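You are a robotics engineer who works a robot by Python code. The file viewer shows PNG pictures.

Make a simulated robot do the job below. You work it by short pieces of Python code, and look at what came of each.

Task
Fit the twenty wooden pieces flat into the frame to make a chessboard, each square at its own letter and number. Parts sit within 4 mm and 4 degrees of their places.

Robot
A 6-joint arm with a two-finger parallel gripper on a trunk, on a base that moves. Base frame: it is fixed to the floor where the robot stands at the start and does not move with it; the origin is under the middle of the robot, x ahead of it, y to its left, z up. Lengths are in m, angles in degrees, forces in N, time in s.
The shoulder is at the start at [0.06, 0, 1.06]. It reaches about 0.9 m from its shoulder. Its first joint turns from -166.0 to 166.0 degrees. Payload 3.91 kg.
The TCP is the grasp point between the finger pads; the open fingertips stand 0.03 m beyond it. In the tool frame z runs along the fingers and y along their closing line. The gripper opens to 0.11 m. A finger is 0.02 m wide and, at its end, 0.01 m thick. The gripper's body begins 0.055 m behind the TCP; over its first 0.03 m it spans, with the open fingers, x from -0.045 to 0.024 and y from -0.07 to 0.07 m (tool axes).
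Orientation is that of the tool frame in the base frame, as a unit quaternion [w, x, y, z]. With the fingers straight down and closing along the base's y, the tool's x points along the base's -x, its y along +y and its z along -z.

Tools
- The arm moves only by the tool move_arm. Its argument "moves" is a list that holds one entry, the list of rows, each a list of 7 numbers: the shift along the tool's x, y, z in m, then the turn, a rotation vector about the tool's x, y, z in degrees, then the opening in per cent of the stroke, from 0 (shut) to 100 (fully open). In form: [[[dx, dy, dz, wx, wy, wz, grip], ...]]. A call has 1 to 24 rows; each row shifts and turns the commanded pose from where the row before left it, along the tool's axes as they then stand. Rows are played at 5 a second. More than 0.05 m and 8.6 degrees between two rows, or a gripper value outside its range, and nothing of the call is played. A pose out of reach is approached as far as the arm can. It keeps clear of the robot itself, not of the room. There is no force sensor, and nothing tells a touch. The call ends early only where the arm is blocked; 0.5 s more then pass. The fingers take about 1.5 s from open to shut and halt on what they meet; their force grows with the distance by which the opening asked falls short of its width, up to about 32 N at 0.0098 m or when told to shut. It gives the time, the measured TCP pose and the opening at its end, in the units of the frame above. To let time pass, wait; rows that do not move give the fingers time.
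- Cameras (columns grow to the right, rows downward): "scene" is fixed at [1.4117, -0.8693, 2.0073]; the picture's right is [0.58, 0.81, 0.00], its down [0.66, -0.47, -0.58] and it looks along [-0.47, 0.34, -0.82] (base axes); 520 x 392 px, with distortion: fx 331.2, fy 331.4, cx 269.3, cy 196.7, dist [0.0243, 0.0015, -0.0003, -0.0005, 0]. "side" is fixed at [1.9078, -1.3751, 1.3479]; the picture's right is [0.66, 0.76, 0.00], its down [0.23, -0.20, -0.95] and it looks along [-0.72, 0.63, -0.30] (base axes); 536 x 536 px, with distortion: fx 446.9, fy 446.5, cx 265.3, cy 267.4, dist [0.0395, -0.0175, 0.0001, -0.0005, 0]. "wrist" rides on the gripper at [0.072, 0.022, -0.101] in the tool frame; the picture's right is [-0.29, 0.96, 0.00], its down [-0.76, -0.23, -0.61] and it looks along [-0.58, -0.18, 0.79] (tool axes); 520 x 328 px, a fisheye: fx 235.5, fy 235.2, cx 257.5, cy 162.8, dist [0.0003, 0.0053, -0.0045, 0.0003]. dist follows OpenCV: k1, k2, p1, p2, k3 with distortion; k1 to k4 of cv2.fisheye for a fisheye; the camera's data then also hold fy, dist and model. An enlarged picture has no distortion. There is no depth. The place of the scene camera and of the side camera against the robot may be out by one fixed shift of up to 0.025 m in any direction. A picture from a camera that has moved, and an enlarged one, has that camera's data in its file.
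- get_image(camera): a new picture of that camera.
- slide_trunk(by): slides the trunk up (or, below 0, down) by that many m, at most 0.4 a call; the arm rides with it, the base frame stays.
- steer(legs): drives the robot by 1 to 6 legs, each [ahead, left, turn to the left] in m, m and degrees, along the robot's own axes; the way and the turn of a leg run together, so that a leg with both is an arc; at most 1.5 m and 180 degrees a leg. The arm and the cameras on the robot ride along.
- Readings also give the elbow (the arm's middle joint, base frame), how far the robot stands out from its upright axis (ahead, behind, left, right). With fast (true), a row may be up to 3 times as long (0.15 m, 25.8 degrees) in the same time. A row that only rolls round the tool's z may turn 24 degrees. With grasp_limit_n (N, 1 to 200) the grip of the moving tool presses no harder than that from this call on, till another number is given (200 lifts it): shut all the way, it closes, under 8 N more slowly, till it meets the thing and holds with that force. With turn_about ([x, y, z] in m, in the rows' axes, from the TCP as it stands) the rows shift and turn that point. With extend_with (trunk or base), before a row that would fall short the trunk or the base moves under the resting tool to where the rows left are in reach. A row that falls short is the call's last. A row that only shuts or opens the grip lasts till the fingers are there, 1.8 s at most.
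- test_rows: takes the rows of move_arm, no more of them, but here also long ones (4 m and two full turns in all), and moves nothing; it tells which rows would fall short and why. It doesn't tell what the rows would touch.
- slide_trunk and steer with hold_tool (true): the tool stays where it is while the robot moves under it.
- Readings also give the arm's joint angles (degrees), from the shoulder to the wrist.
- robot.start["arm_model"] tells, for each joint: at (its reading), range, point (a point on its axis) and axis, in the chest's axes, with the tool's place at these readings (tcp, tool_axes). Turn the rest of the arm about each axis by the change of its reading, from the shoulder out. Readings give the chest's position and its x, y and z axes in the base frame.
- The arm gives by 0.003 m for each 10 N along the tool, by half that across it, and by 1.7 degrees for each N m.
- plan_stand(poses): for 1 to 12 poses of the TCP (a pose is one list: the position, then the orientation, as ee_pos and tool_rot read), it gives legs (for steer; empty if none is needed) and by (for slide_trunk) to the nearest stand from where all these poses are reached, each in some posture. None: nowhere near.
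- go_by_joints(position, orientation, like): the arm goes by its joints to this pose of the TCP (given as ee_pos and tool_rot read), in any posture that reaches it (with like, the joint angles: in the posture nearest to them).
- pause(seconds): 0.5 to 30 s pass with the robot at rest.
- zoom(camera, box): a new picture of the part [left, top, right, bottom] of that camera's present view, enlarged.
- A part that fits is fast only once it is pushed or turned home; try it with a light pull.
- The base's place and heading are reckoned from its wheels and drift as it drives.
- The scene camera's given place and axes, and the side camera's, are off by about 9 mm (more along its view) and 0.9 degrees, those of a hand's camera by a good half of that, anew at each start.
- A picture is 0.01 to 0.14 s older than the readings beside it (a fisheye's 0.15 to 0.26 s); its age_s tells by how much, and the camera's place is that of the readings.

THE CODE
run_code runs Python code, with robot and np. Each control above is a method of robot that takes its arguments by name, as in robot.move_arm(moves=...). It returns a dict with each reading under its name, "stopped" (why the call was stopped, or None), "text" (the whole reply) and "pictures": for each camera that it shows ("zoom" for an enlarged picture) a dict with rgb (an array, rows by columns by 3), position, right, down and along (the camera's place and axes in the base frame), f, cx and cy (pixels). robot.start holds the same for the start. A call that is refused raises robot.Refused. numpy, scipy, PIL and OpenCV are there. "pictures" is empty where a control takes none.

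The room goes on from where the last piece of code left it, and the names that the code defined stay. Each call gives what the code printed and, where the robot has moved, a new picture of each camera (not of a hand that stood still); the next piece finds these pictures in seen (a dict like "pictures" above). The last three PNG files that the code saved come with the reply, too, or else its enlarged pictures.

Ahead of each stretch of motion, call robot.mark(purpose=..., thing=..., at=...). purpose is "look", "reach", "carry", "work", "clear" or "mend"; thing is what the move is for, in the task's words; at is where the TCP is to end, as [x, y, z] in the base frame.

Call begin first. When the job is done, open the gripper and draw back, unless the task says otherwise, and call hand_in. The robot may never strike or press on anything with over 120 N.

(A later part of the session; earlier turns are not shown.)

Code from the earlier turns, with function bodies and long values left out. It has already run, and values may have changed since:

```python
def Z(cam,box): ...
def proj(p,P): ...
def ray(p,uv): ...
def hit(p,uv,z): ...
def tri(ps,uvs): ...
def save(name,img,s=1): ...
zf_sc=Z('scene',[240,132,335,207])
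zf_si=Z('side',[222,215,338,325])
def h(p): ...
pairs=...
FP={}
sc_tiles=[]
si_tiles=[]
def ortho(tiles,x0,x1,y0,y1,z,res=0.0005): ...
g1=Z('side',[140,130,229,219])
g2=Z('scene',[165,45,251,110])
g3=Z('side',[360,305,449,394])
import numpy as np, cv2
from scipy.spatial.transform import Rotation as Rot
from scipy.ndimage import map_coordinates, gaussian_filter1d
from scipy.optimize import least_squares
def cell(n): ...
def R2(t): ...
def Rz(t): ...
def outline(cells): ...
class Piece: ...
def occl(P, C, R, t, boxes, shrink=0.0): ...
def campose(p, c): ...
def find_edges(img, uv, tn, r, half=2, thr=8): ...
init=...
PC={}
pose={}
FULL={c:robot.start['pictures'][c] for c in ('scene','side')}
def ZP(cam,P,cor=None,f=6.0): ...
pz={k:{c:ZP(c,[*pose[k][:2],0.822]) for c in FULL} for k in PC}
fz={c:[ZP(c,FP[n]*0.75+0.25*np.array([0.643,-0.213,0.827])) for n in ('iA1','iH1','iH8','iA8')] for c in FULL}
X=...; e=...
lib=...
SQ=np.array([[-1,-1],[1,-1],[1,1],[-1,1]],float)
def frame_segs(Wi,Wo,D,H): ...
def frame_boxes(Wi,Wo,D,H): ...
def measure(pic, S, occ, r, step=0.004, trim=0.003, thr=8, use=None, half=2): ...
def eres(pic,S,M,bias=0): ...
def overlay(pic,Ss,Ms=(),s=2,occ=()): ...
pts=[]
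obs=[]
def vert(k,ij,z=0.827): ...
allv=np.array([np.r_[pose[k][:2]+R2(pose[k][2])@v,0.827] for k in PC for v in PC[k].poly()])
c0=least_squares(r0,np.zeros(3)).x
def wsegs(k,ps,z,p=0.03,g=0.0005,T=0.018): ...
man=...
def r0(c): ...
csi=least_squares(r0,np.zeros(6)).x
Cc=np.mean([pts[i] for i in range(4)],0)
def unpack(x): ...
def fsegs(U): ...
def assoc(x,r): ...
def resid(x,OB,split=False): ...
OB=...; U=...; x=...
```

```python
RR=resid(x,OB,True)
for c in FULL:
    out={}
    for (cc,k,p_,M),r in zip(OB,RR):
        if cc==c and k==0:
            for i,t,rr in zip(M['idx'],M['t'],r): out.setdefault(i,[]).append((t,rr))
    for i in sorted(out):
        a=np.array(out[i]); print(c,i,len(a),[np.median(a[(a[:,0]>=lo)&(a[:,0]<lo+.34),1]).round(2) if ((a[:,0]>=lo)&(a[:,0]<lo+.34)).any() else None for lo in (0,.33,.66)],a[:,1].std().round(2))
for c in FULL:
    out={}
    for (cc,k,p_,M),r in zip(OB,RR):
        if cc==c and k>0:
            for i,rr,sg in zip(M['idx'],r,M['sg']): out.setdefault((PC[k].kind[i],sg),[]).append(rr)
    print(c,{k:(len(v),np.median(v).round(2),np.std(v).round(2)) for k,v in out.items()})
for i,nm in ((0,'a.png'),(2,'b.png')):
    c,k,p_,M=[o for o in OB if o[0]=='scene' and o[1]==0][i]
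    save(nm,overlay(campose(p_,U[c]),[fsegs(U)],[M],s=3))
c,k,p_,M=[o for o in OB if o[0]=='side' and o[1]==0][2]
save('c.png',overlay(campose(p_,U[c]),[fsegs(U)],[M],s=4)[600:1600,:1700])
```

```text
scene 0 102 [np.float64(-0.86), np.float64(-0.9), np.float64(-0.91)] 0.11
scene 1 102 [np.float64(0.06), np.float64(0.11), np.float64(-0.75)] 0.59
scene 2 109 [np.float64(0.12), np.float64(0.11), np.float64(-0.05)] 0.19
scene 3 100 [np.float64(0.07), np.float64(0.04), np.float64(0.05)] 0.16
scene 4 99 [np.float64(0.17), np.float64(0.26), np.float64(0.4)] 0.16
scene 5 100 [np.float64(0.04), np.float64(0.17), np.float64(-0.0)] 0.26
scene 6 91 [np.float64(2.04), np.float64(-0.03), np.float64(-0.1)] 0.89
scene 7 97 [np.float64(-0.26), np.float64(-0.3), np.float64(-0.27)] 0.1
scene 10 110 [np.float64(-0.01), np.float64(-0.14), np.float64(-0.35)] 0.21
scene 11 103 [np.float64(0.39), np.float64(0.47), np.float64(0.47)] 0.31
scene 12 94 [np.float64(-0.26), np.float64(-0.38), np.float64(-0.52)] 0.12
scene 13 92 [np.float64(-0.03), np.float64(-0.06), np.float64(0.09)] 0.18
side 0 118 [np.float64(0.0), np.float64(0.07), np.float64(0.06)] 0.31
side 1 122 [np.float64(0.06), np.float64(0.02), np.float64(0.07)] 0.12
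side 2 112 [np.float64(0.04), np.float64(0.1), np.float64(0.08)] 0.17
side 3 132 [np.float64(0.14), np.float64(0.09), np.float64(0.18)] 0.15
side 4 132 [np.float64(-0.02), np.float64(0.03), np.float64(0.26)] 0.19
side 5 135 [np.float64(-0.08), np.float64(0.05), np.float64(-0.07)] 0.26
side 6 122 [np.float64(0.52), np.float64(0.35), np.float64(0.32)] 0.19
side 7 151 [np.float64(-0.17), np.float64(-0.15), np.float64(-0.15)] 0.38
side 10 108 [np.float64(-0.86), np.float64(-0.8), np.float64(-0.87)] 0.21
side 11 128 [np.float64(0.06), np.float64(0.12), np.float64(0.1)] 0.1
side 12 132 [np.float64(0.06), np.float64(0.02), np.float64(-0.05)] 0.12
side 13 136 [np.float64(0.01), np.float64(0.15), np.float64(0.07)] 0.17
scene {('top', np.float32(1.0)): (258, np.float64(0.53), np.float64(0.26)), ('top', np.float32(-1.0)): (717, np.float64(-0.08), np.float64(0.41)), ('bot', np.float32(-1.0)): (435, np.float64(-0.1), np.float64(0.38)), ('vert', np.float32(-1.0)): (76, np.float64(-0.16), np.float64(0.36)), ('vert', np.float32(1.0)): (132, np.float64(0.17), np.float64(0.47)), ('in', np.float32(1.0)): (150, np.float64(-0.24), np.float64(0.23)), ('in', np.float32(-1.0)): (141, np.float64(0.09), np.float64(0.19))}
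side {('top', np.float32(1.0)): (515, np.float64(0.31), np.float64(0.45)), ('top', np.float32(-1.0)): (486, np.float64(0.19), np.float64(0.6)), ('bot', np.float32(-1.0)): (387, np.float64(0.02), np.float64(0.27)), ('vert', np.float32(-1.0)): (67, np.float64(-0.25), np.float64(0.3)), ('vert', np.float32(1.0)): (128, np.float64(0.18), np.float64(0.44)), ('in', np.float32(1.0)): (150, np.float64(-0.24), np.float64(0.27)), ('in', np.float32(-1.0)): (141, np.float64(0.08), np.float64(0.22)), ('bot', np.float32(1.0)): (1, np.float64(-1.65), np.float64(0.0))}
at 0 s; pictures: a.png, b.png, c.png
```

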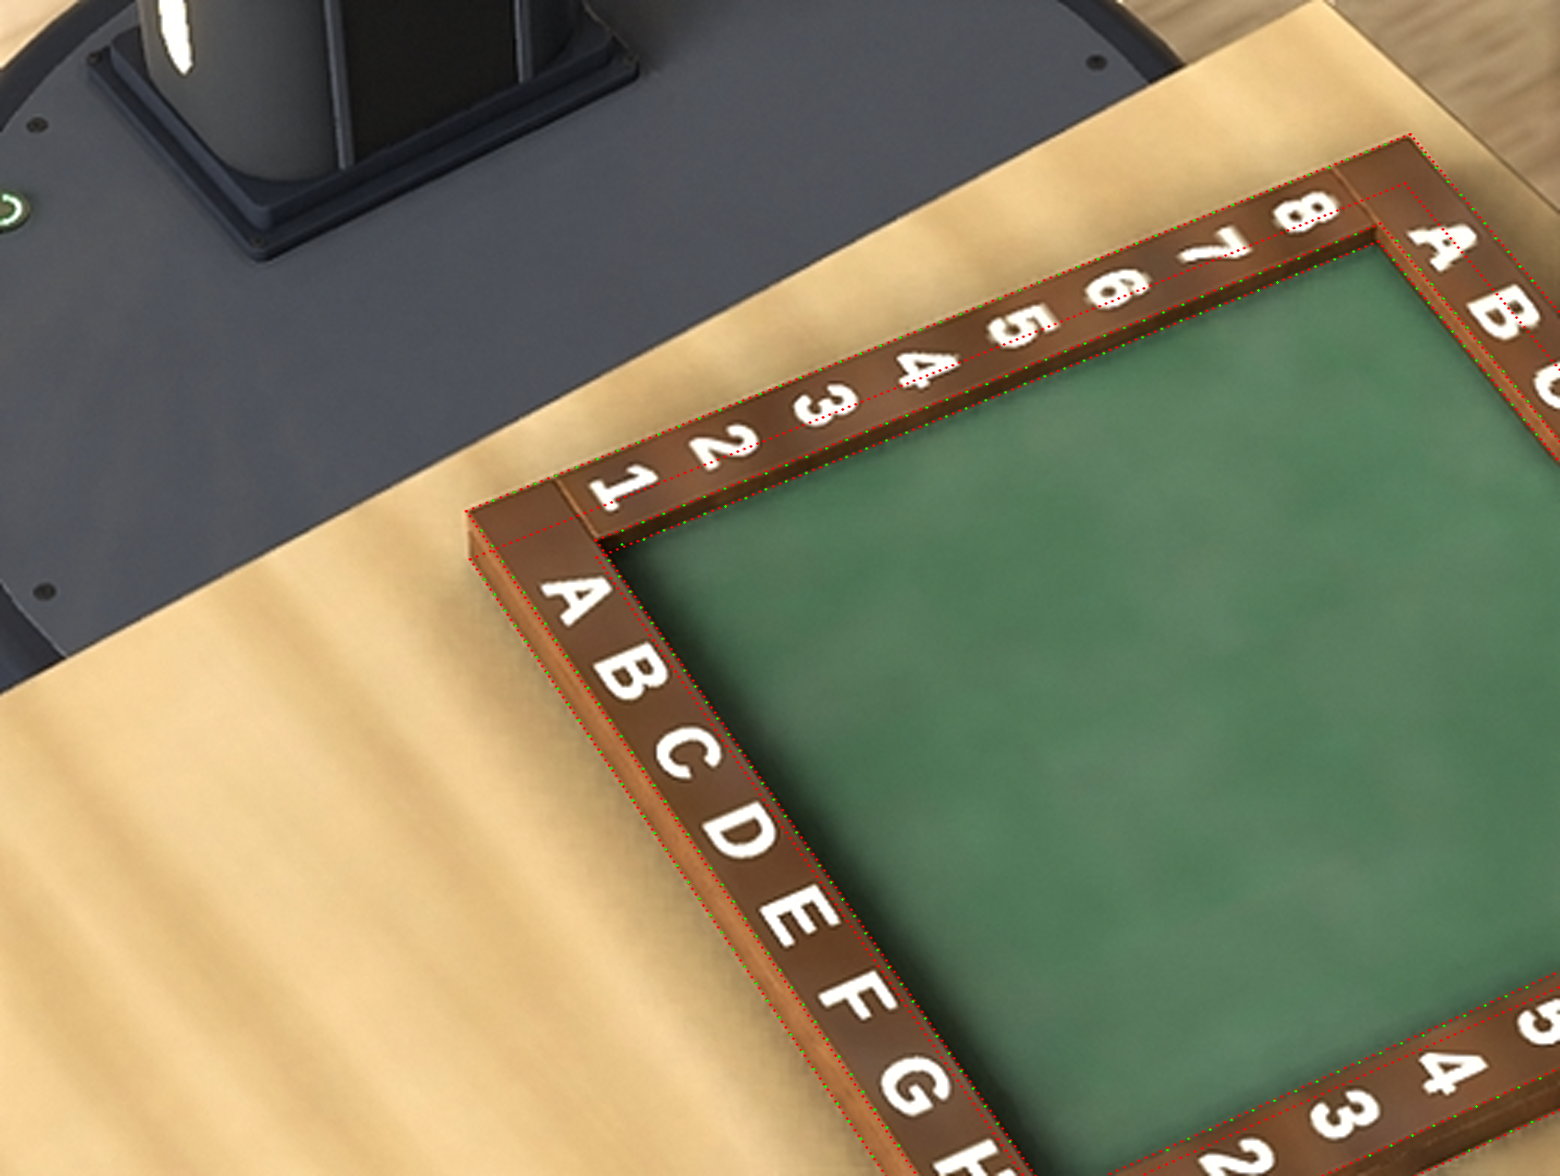

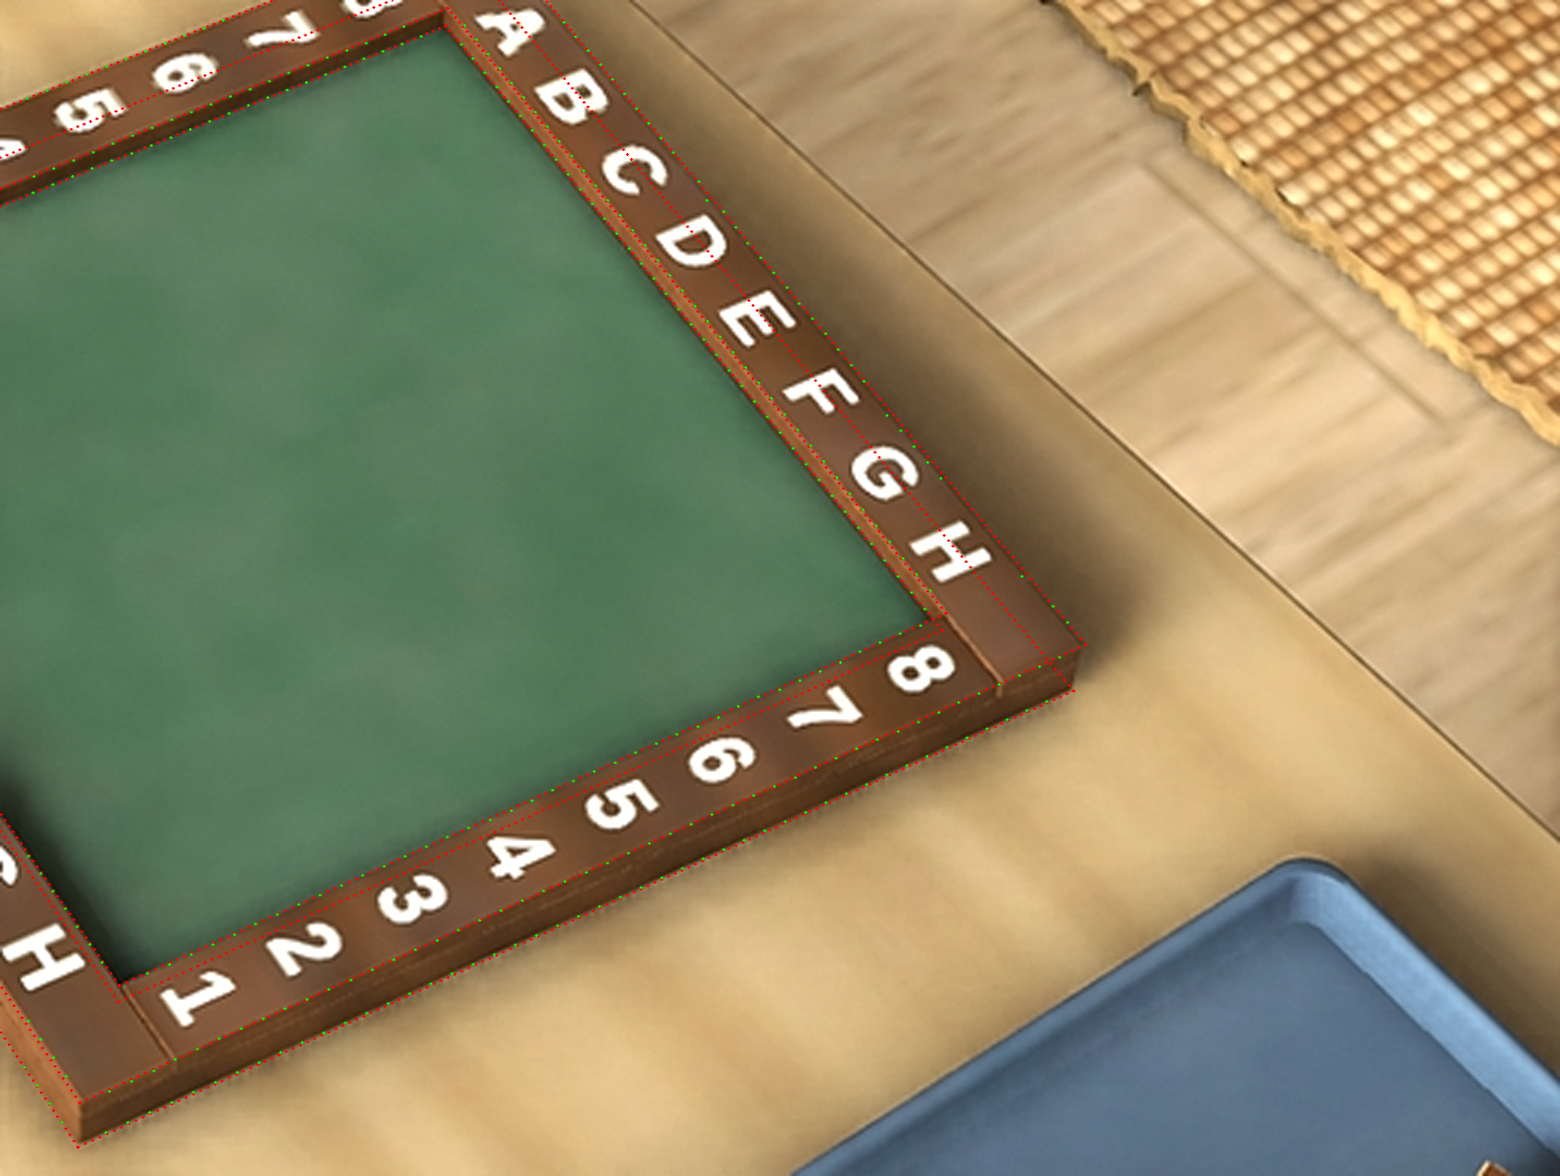

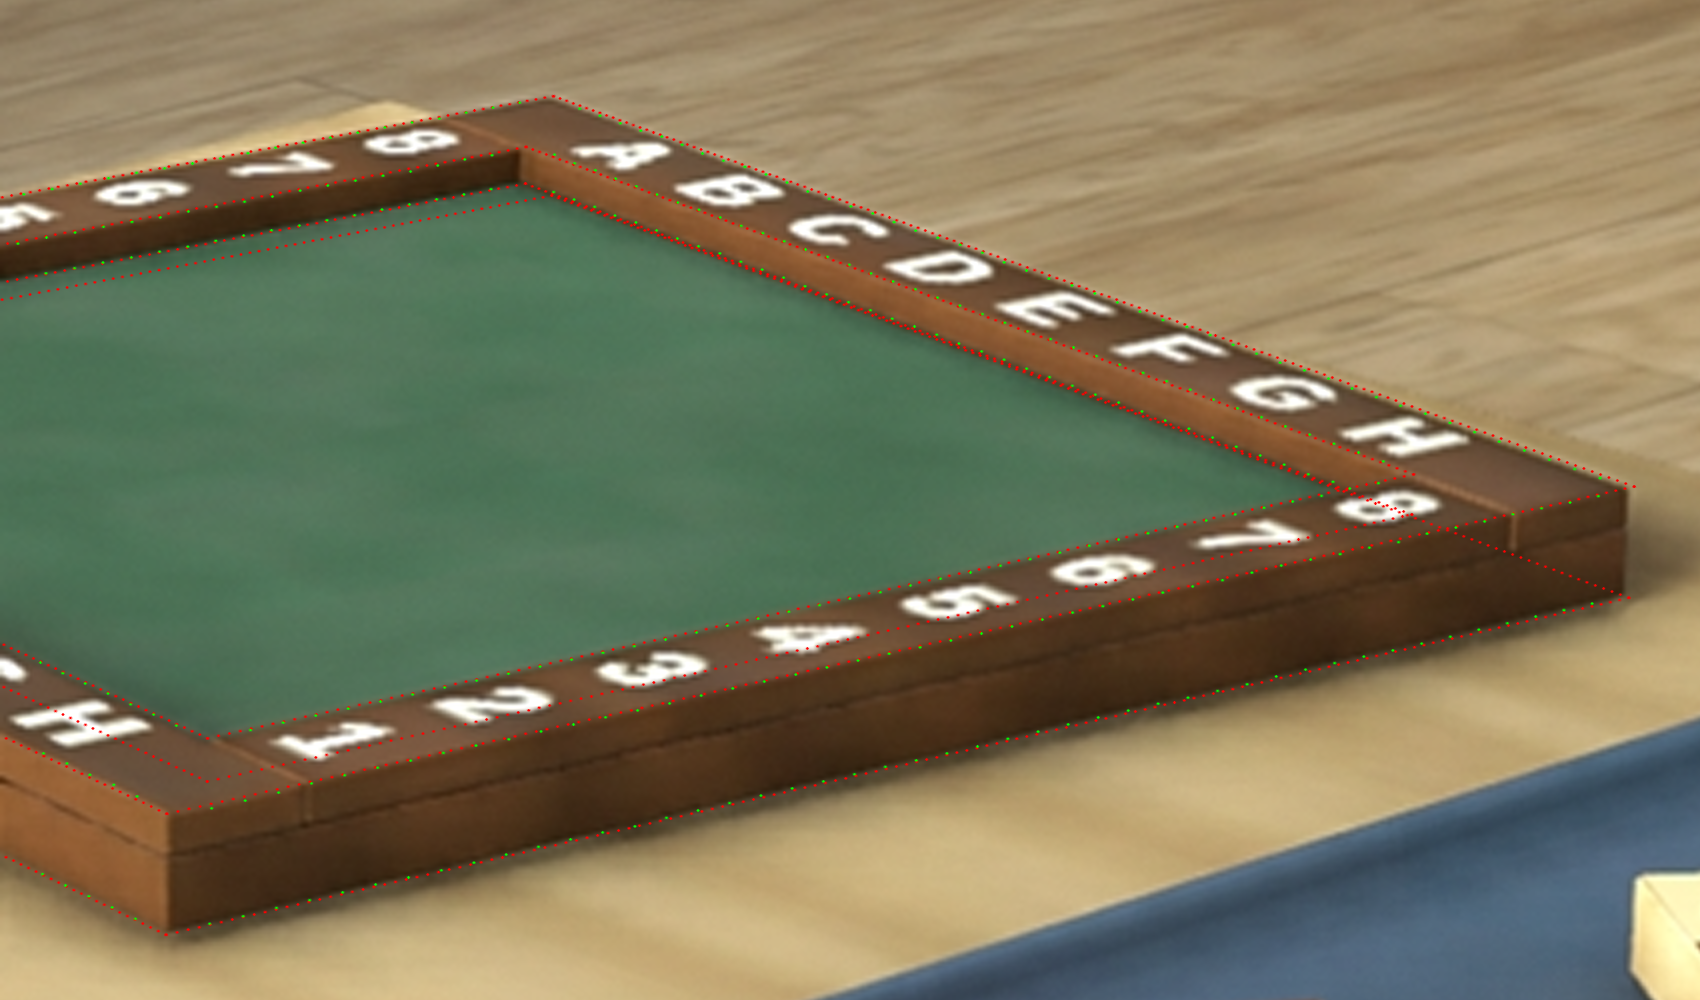

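```python
CAM={c:U[c].copy() for c in FULL}
def ZC(cam,box): return campose(Z(cam,box),CAM[cam])
w1=Z('wrist',[130,125,217,180]); w2=Z('wrist',[305,85,392,140])
save('a.png',np.vstack([w1['rgb'],w2['rgb']]),2)
print({k:v for k,v in w1.items() if k!='rgb'})
s1=ZC('scene',[380,140,520,290]); s2=ZC('side',[400,200,536,340])
save('b.png',s1['rgb'],2); save('c.png',s2['rgb'],2)
```

```text
{'position': array([ 0.1786, -0.3367,  1.179 ]), 'right': array([ 0.2899,  0.9571, -0.0011]), 'down': array([ 0.7599, -0.2295,  0.6081]), 'along': array([ 0.5818, -0.1772, -0.7938]), 'f': 1200.0, 'cx': 728.1, 'cy': 319.2, 'age_s': 0.186}
at 0 s; pictures: b.png, c.png
```

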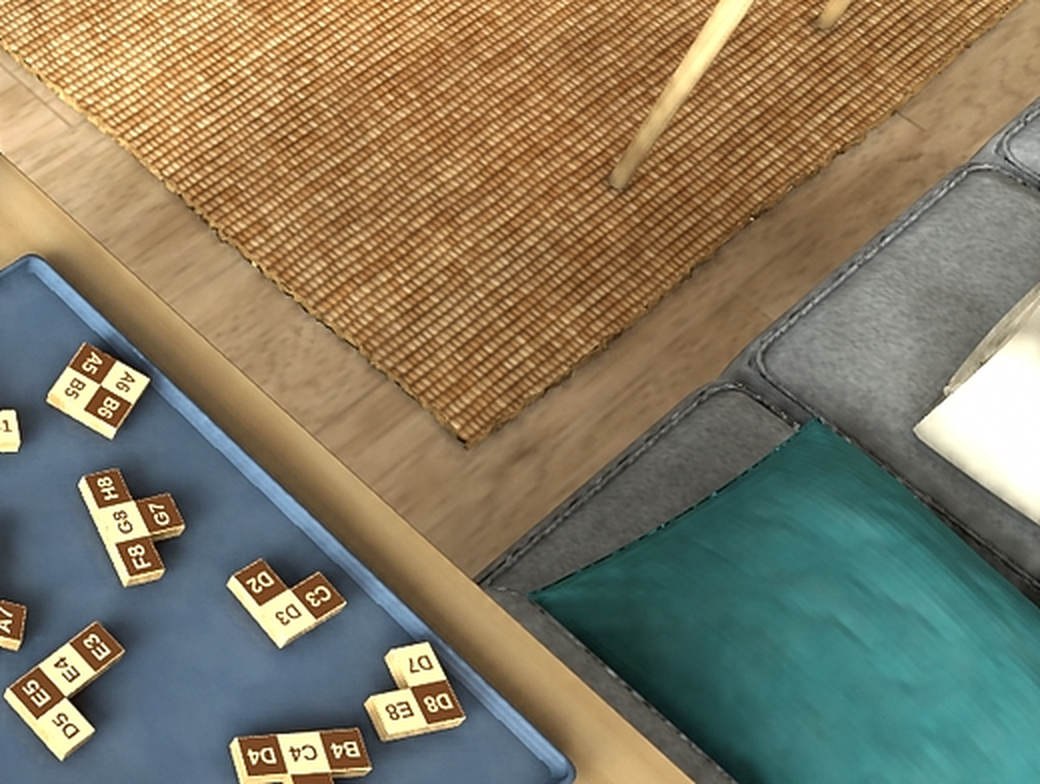

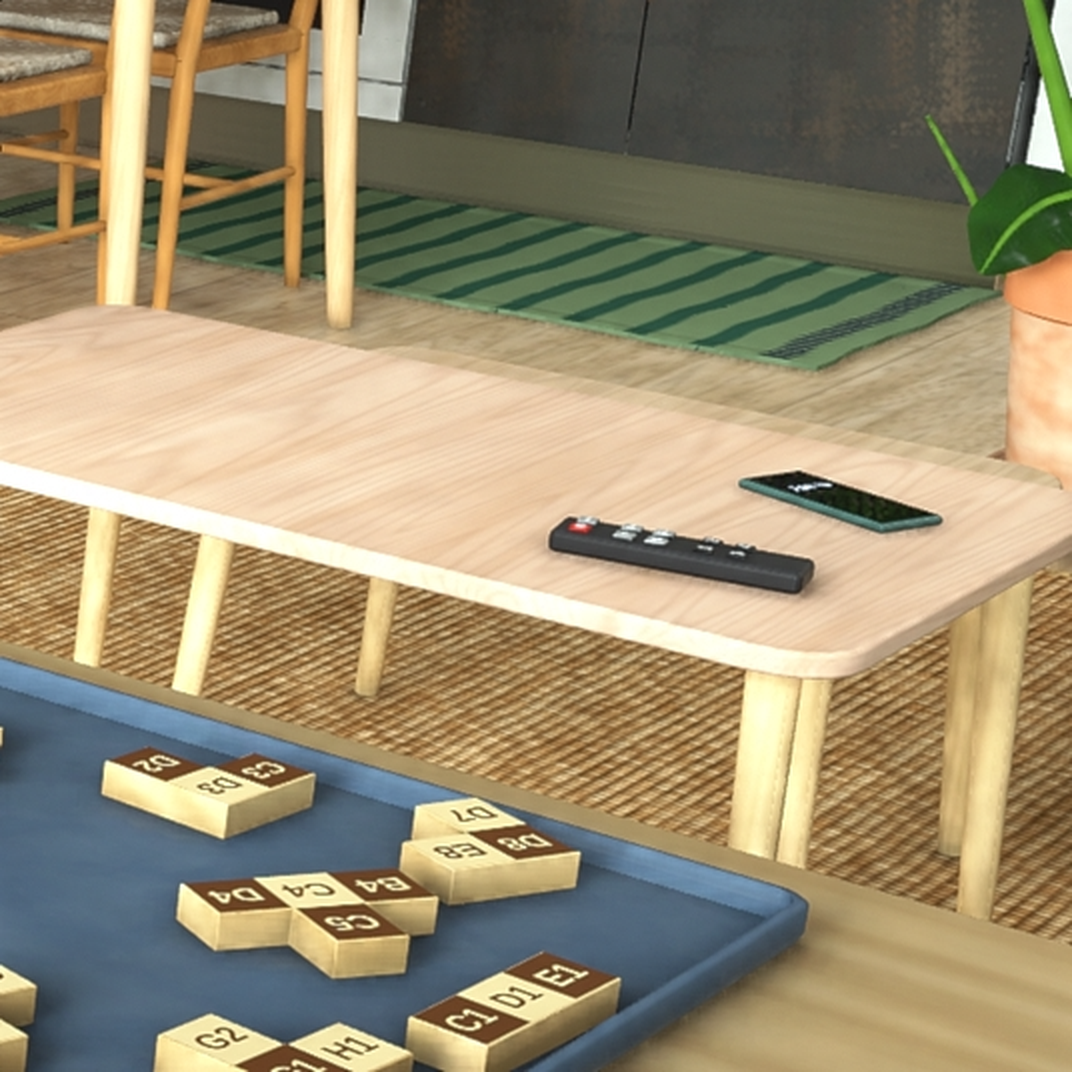

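```python
for z in (0.4,0.45,0.6): print('sofa',z,hit(s1,np.array([h((485,578)),h((715,383)),h((750,352)),h((965,165))]),z).round(3).tolist())
ztab=U['fz']-U['fd'][3]; print('table',ztab,'tray floor',U['zt']-U['T'])
print('north edge',hit(s1,np.array([h((0,153)),h((480,585)),h((693,783))]),ztab).round(4))
sc0=campose(FULL['scene'],CAM['scene']); si0=campose(FULL['side'],CAM['side'])
t1=ZC('scene',[170,150,257,215]); t2=ZC('side',[140,250,229,339])
zs=[campose(t,CAM['scene']) for t in sc_tiles]
o=ortho(zs,0.86,1.48,-0.62,-0.05,U['zt'],0.0005)
o2=ortho([campose(t,CAM['side']) for t in si_tiles]+[s2],0.86,1.48,-0.62,-0.05,U['zt'],0.0005)
save('a.png',o);save('b.png',o2)
save('c.png',np.hstack([cv2.resize(t1['rgb'],None,fx=2,fy=2)[:784],cv2.resize(t2['rgb'],None,fx=784/536,fy=784/536)[:784]]))
```

```text
sofa 0.4 [[1.279, 0.296, 0.4], [1.272, 0.694, 0.4], [1.27, 0.761, 0.4], [1.257, 1.212, 0.4]]
sofa 0.45 [[1.283, 0.26, 0.45], [1.276, 0.645, 0.45], [1.274, 0.711, 0.45], [1.262, 1.147, 0.45]]
sofa 0.6 [[1.295, 0.151, 0.6], [1.289, 0.499, 0.6], [1.287, 0.558, 0.6], [1.276, 0.953, 0.6]]
table 0.8106253514716026 tray floor 0.8169412668177866
north edge [[ 0.7887 -0.0208  0.8106]
 [ 1.3144 -0.0089  0.8106]
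 [ 1.5018 -0.0087  0.8106]]
at 0 s; pictures: a.png, b.png, c.png
```

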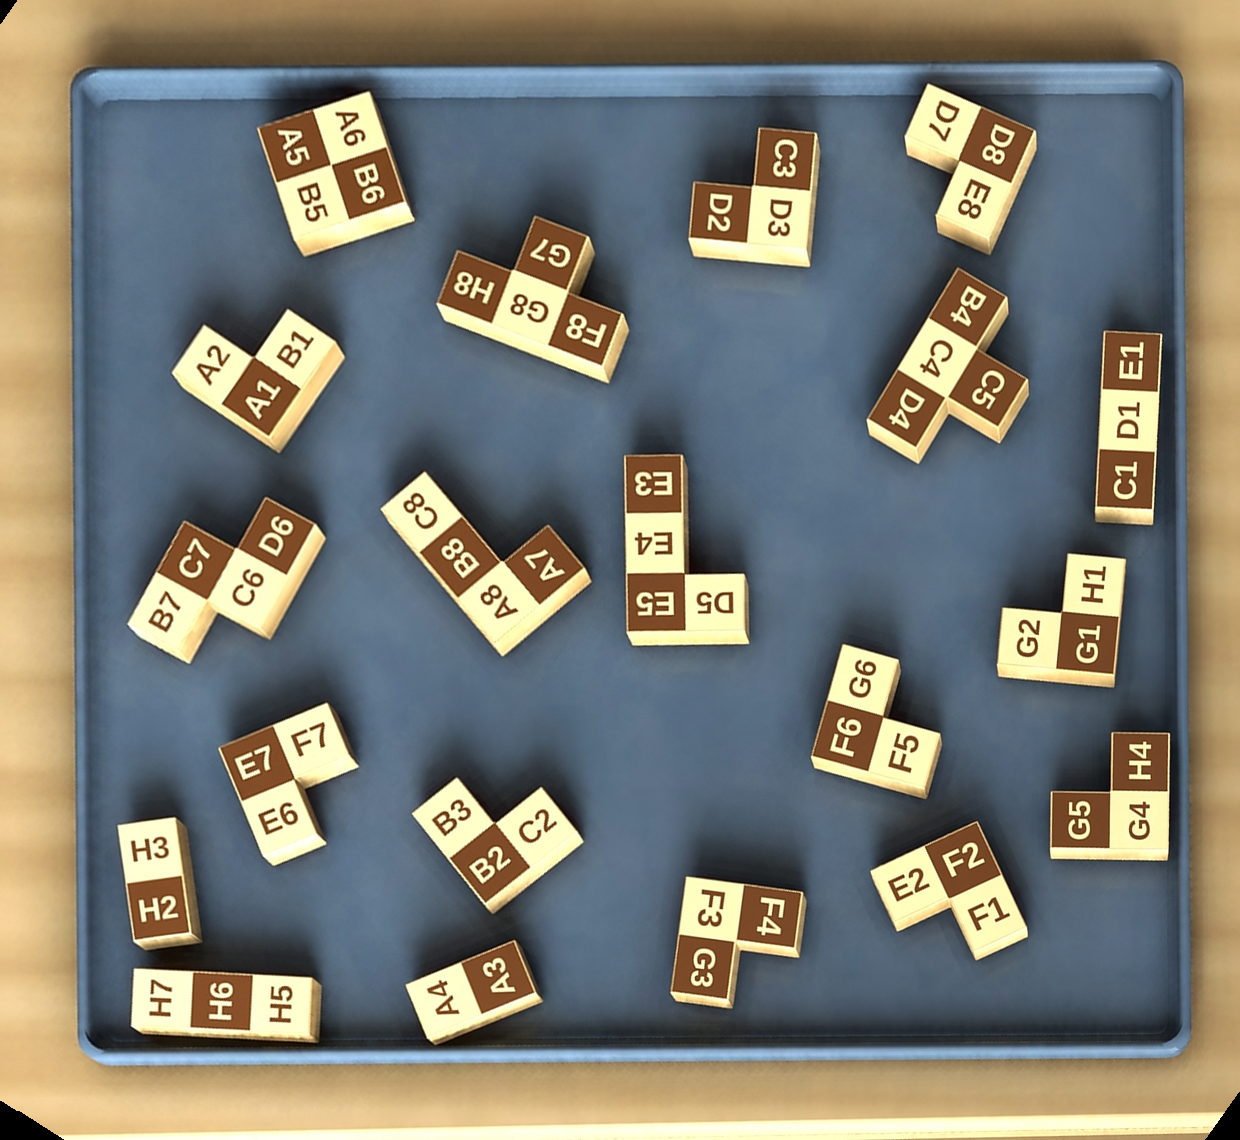

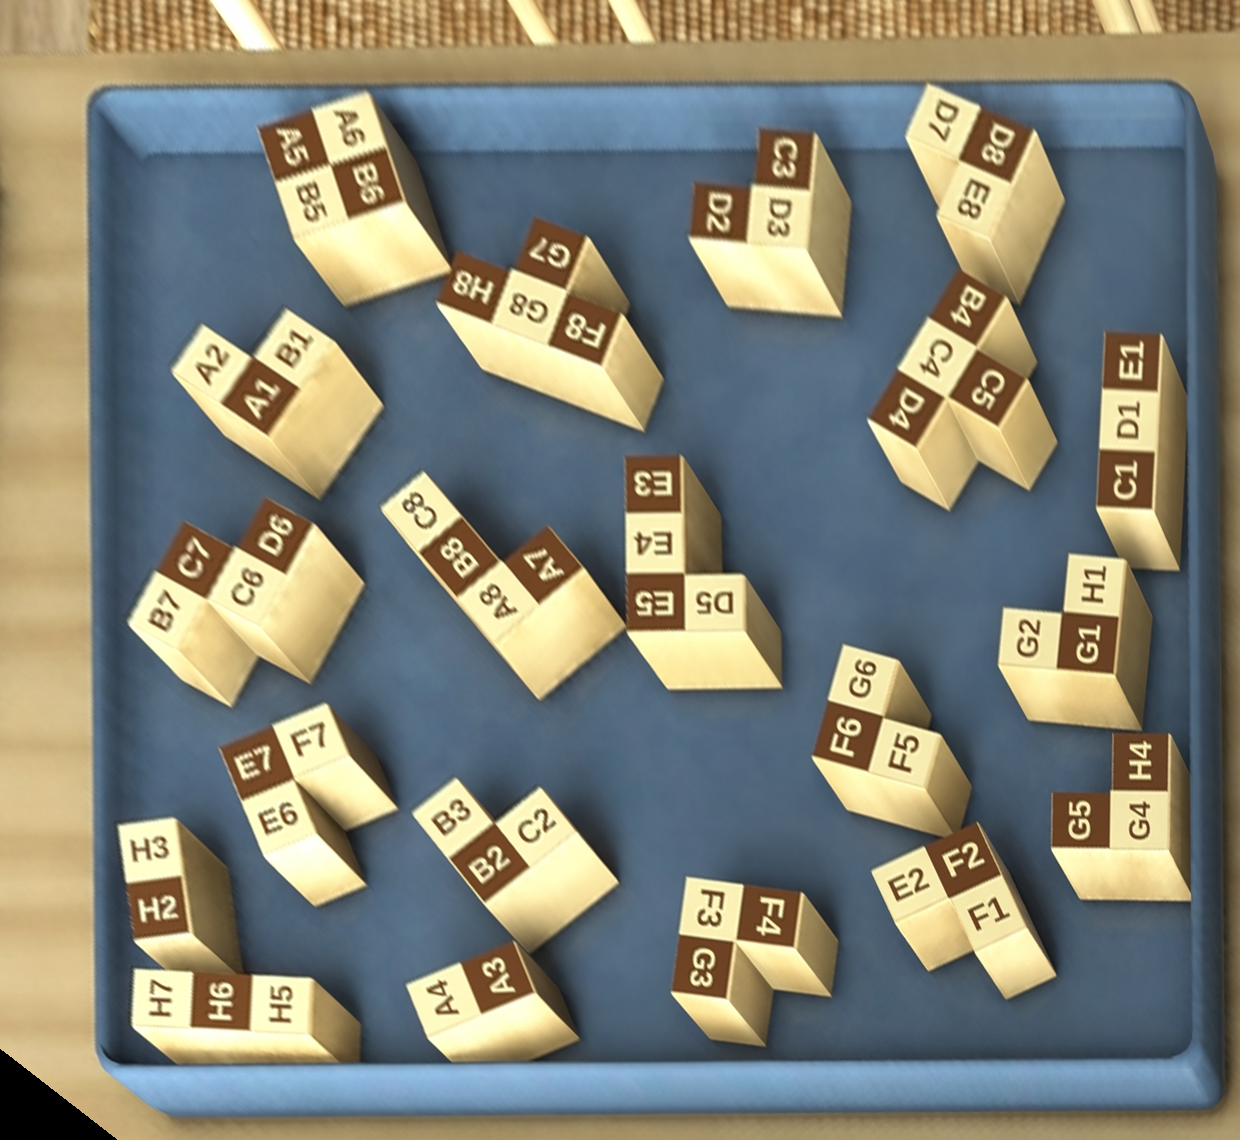

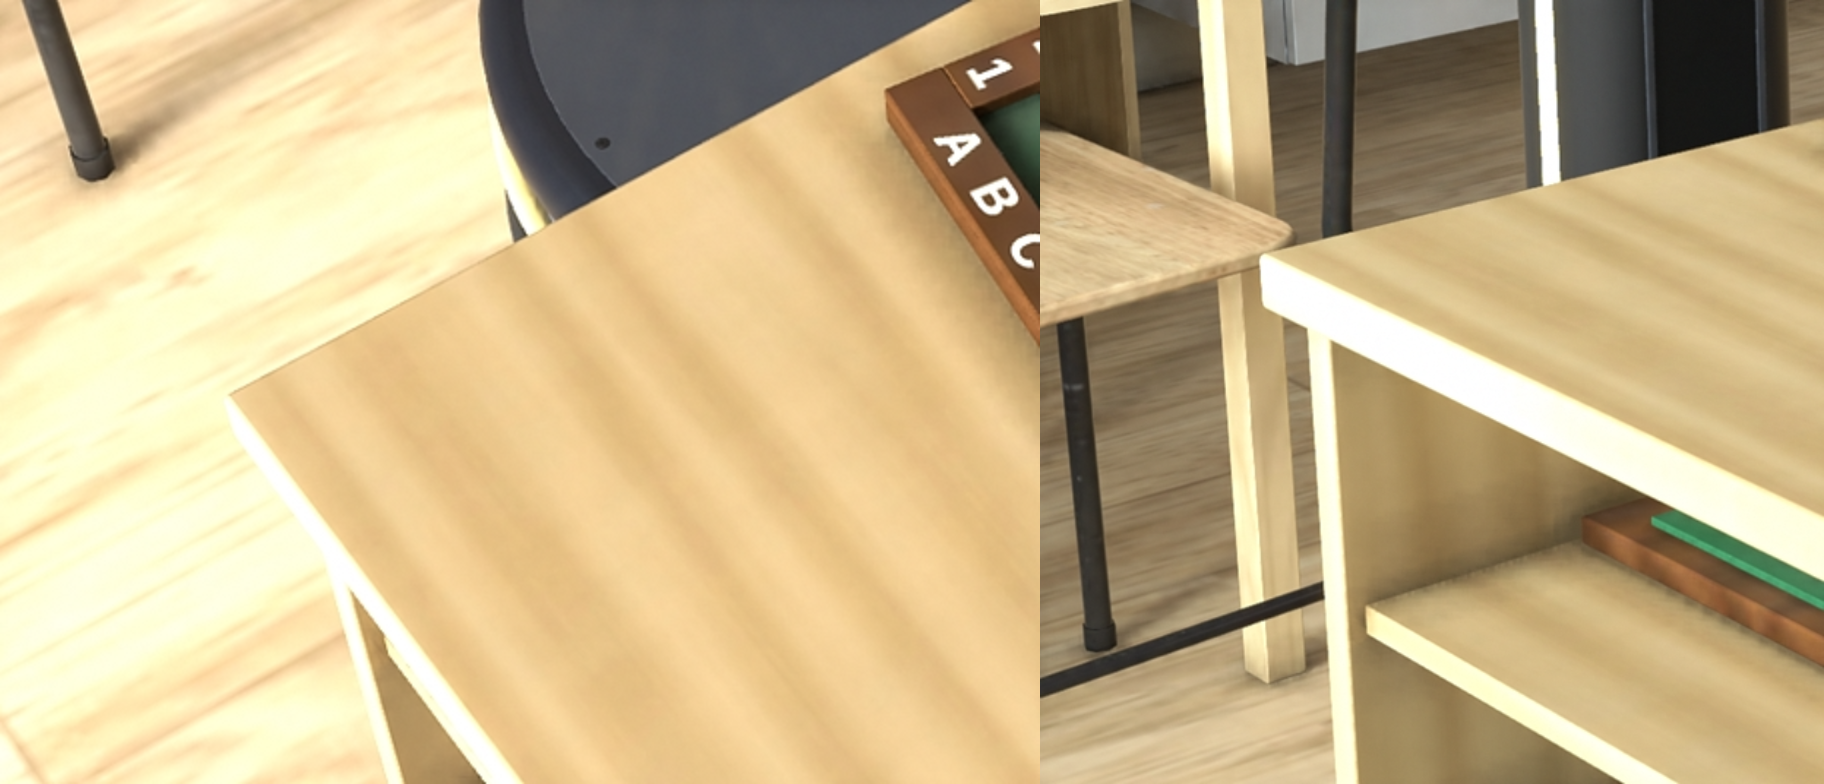

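```python
print('SW corner',hit(t1,h((230,396))[None],ztab), 'NW',hit(campose(fz['scene'][0],CAM['scene']),np.array([[1322/3,0]]),ztab), 'chair leg',hit(t1,h((92,175))[None],0))
print('south edge',0.86+0.0005*np.array([100,1200]),-0.05-0.0005*np.array([1134,1113]))
G1=campose(g1,CAM['side']);G2=campose(g2,CAM['scene'])
ee=np.array(robot.start['ee_pos'])
for nm,a,b,loc in (('L front inner',(413,610),(507,842),(-0.01,-0.0549,0.03)),('R front inner',(680,499),(777,812),(-0.01,0.0549,0.03))):
    X,e=tri([G2,G1],[h(a),h(b)]); Pb=ee+np.array([-loc[0],loc[1],-loc[2]]); print(nm,X.round(4),np.round(e,4),(X-Pb).round(4))
save('w.png',np.vstack([w1['rgb'],w2['rgb']]),2)
save('g.png',np.hstack([g1['rgb'][340:440,200:270],g1['rgb'][330:430,350:420]]),10)
```

```text
SW corner [[ 0.46513478 -0.62129815  0.81062535]] NW [[ 0.45393691 -0.02753517  0.81062535]] chair leg [[-0.39253298 -0.44394018  0.        ]]
south edge [0.91 1.46] [-0.617  -0.6065]
L front inner [ 0.2559 -0.4102  1.0586] [0.0003 0.0003] [-0.0058  0.0034  0.0095]
R front inner [ 0.255  -0.2973  1.0582] [0.0001 0.0001] [-0.0067  0.0065  0.0091]
at 0 s; pictures: g.png
```

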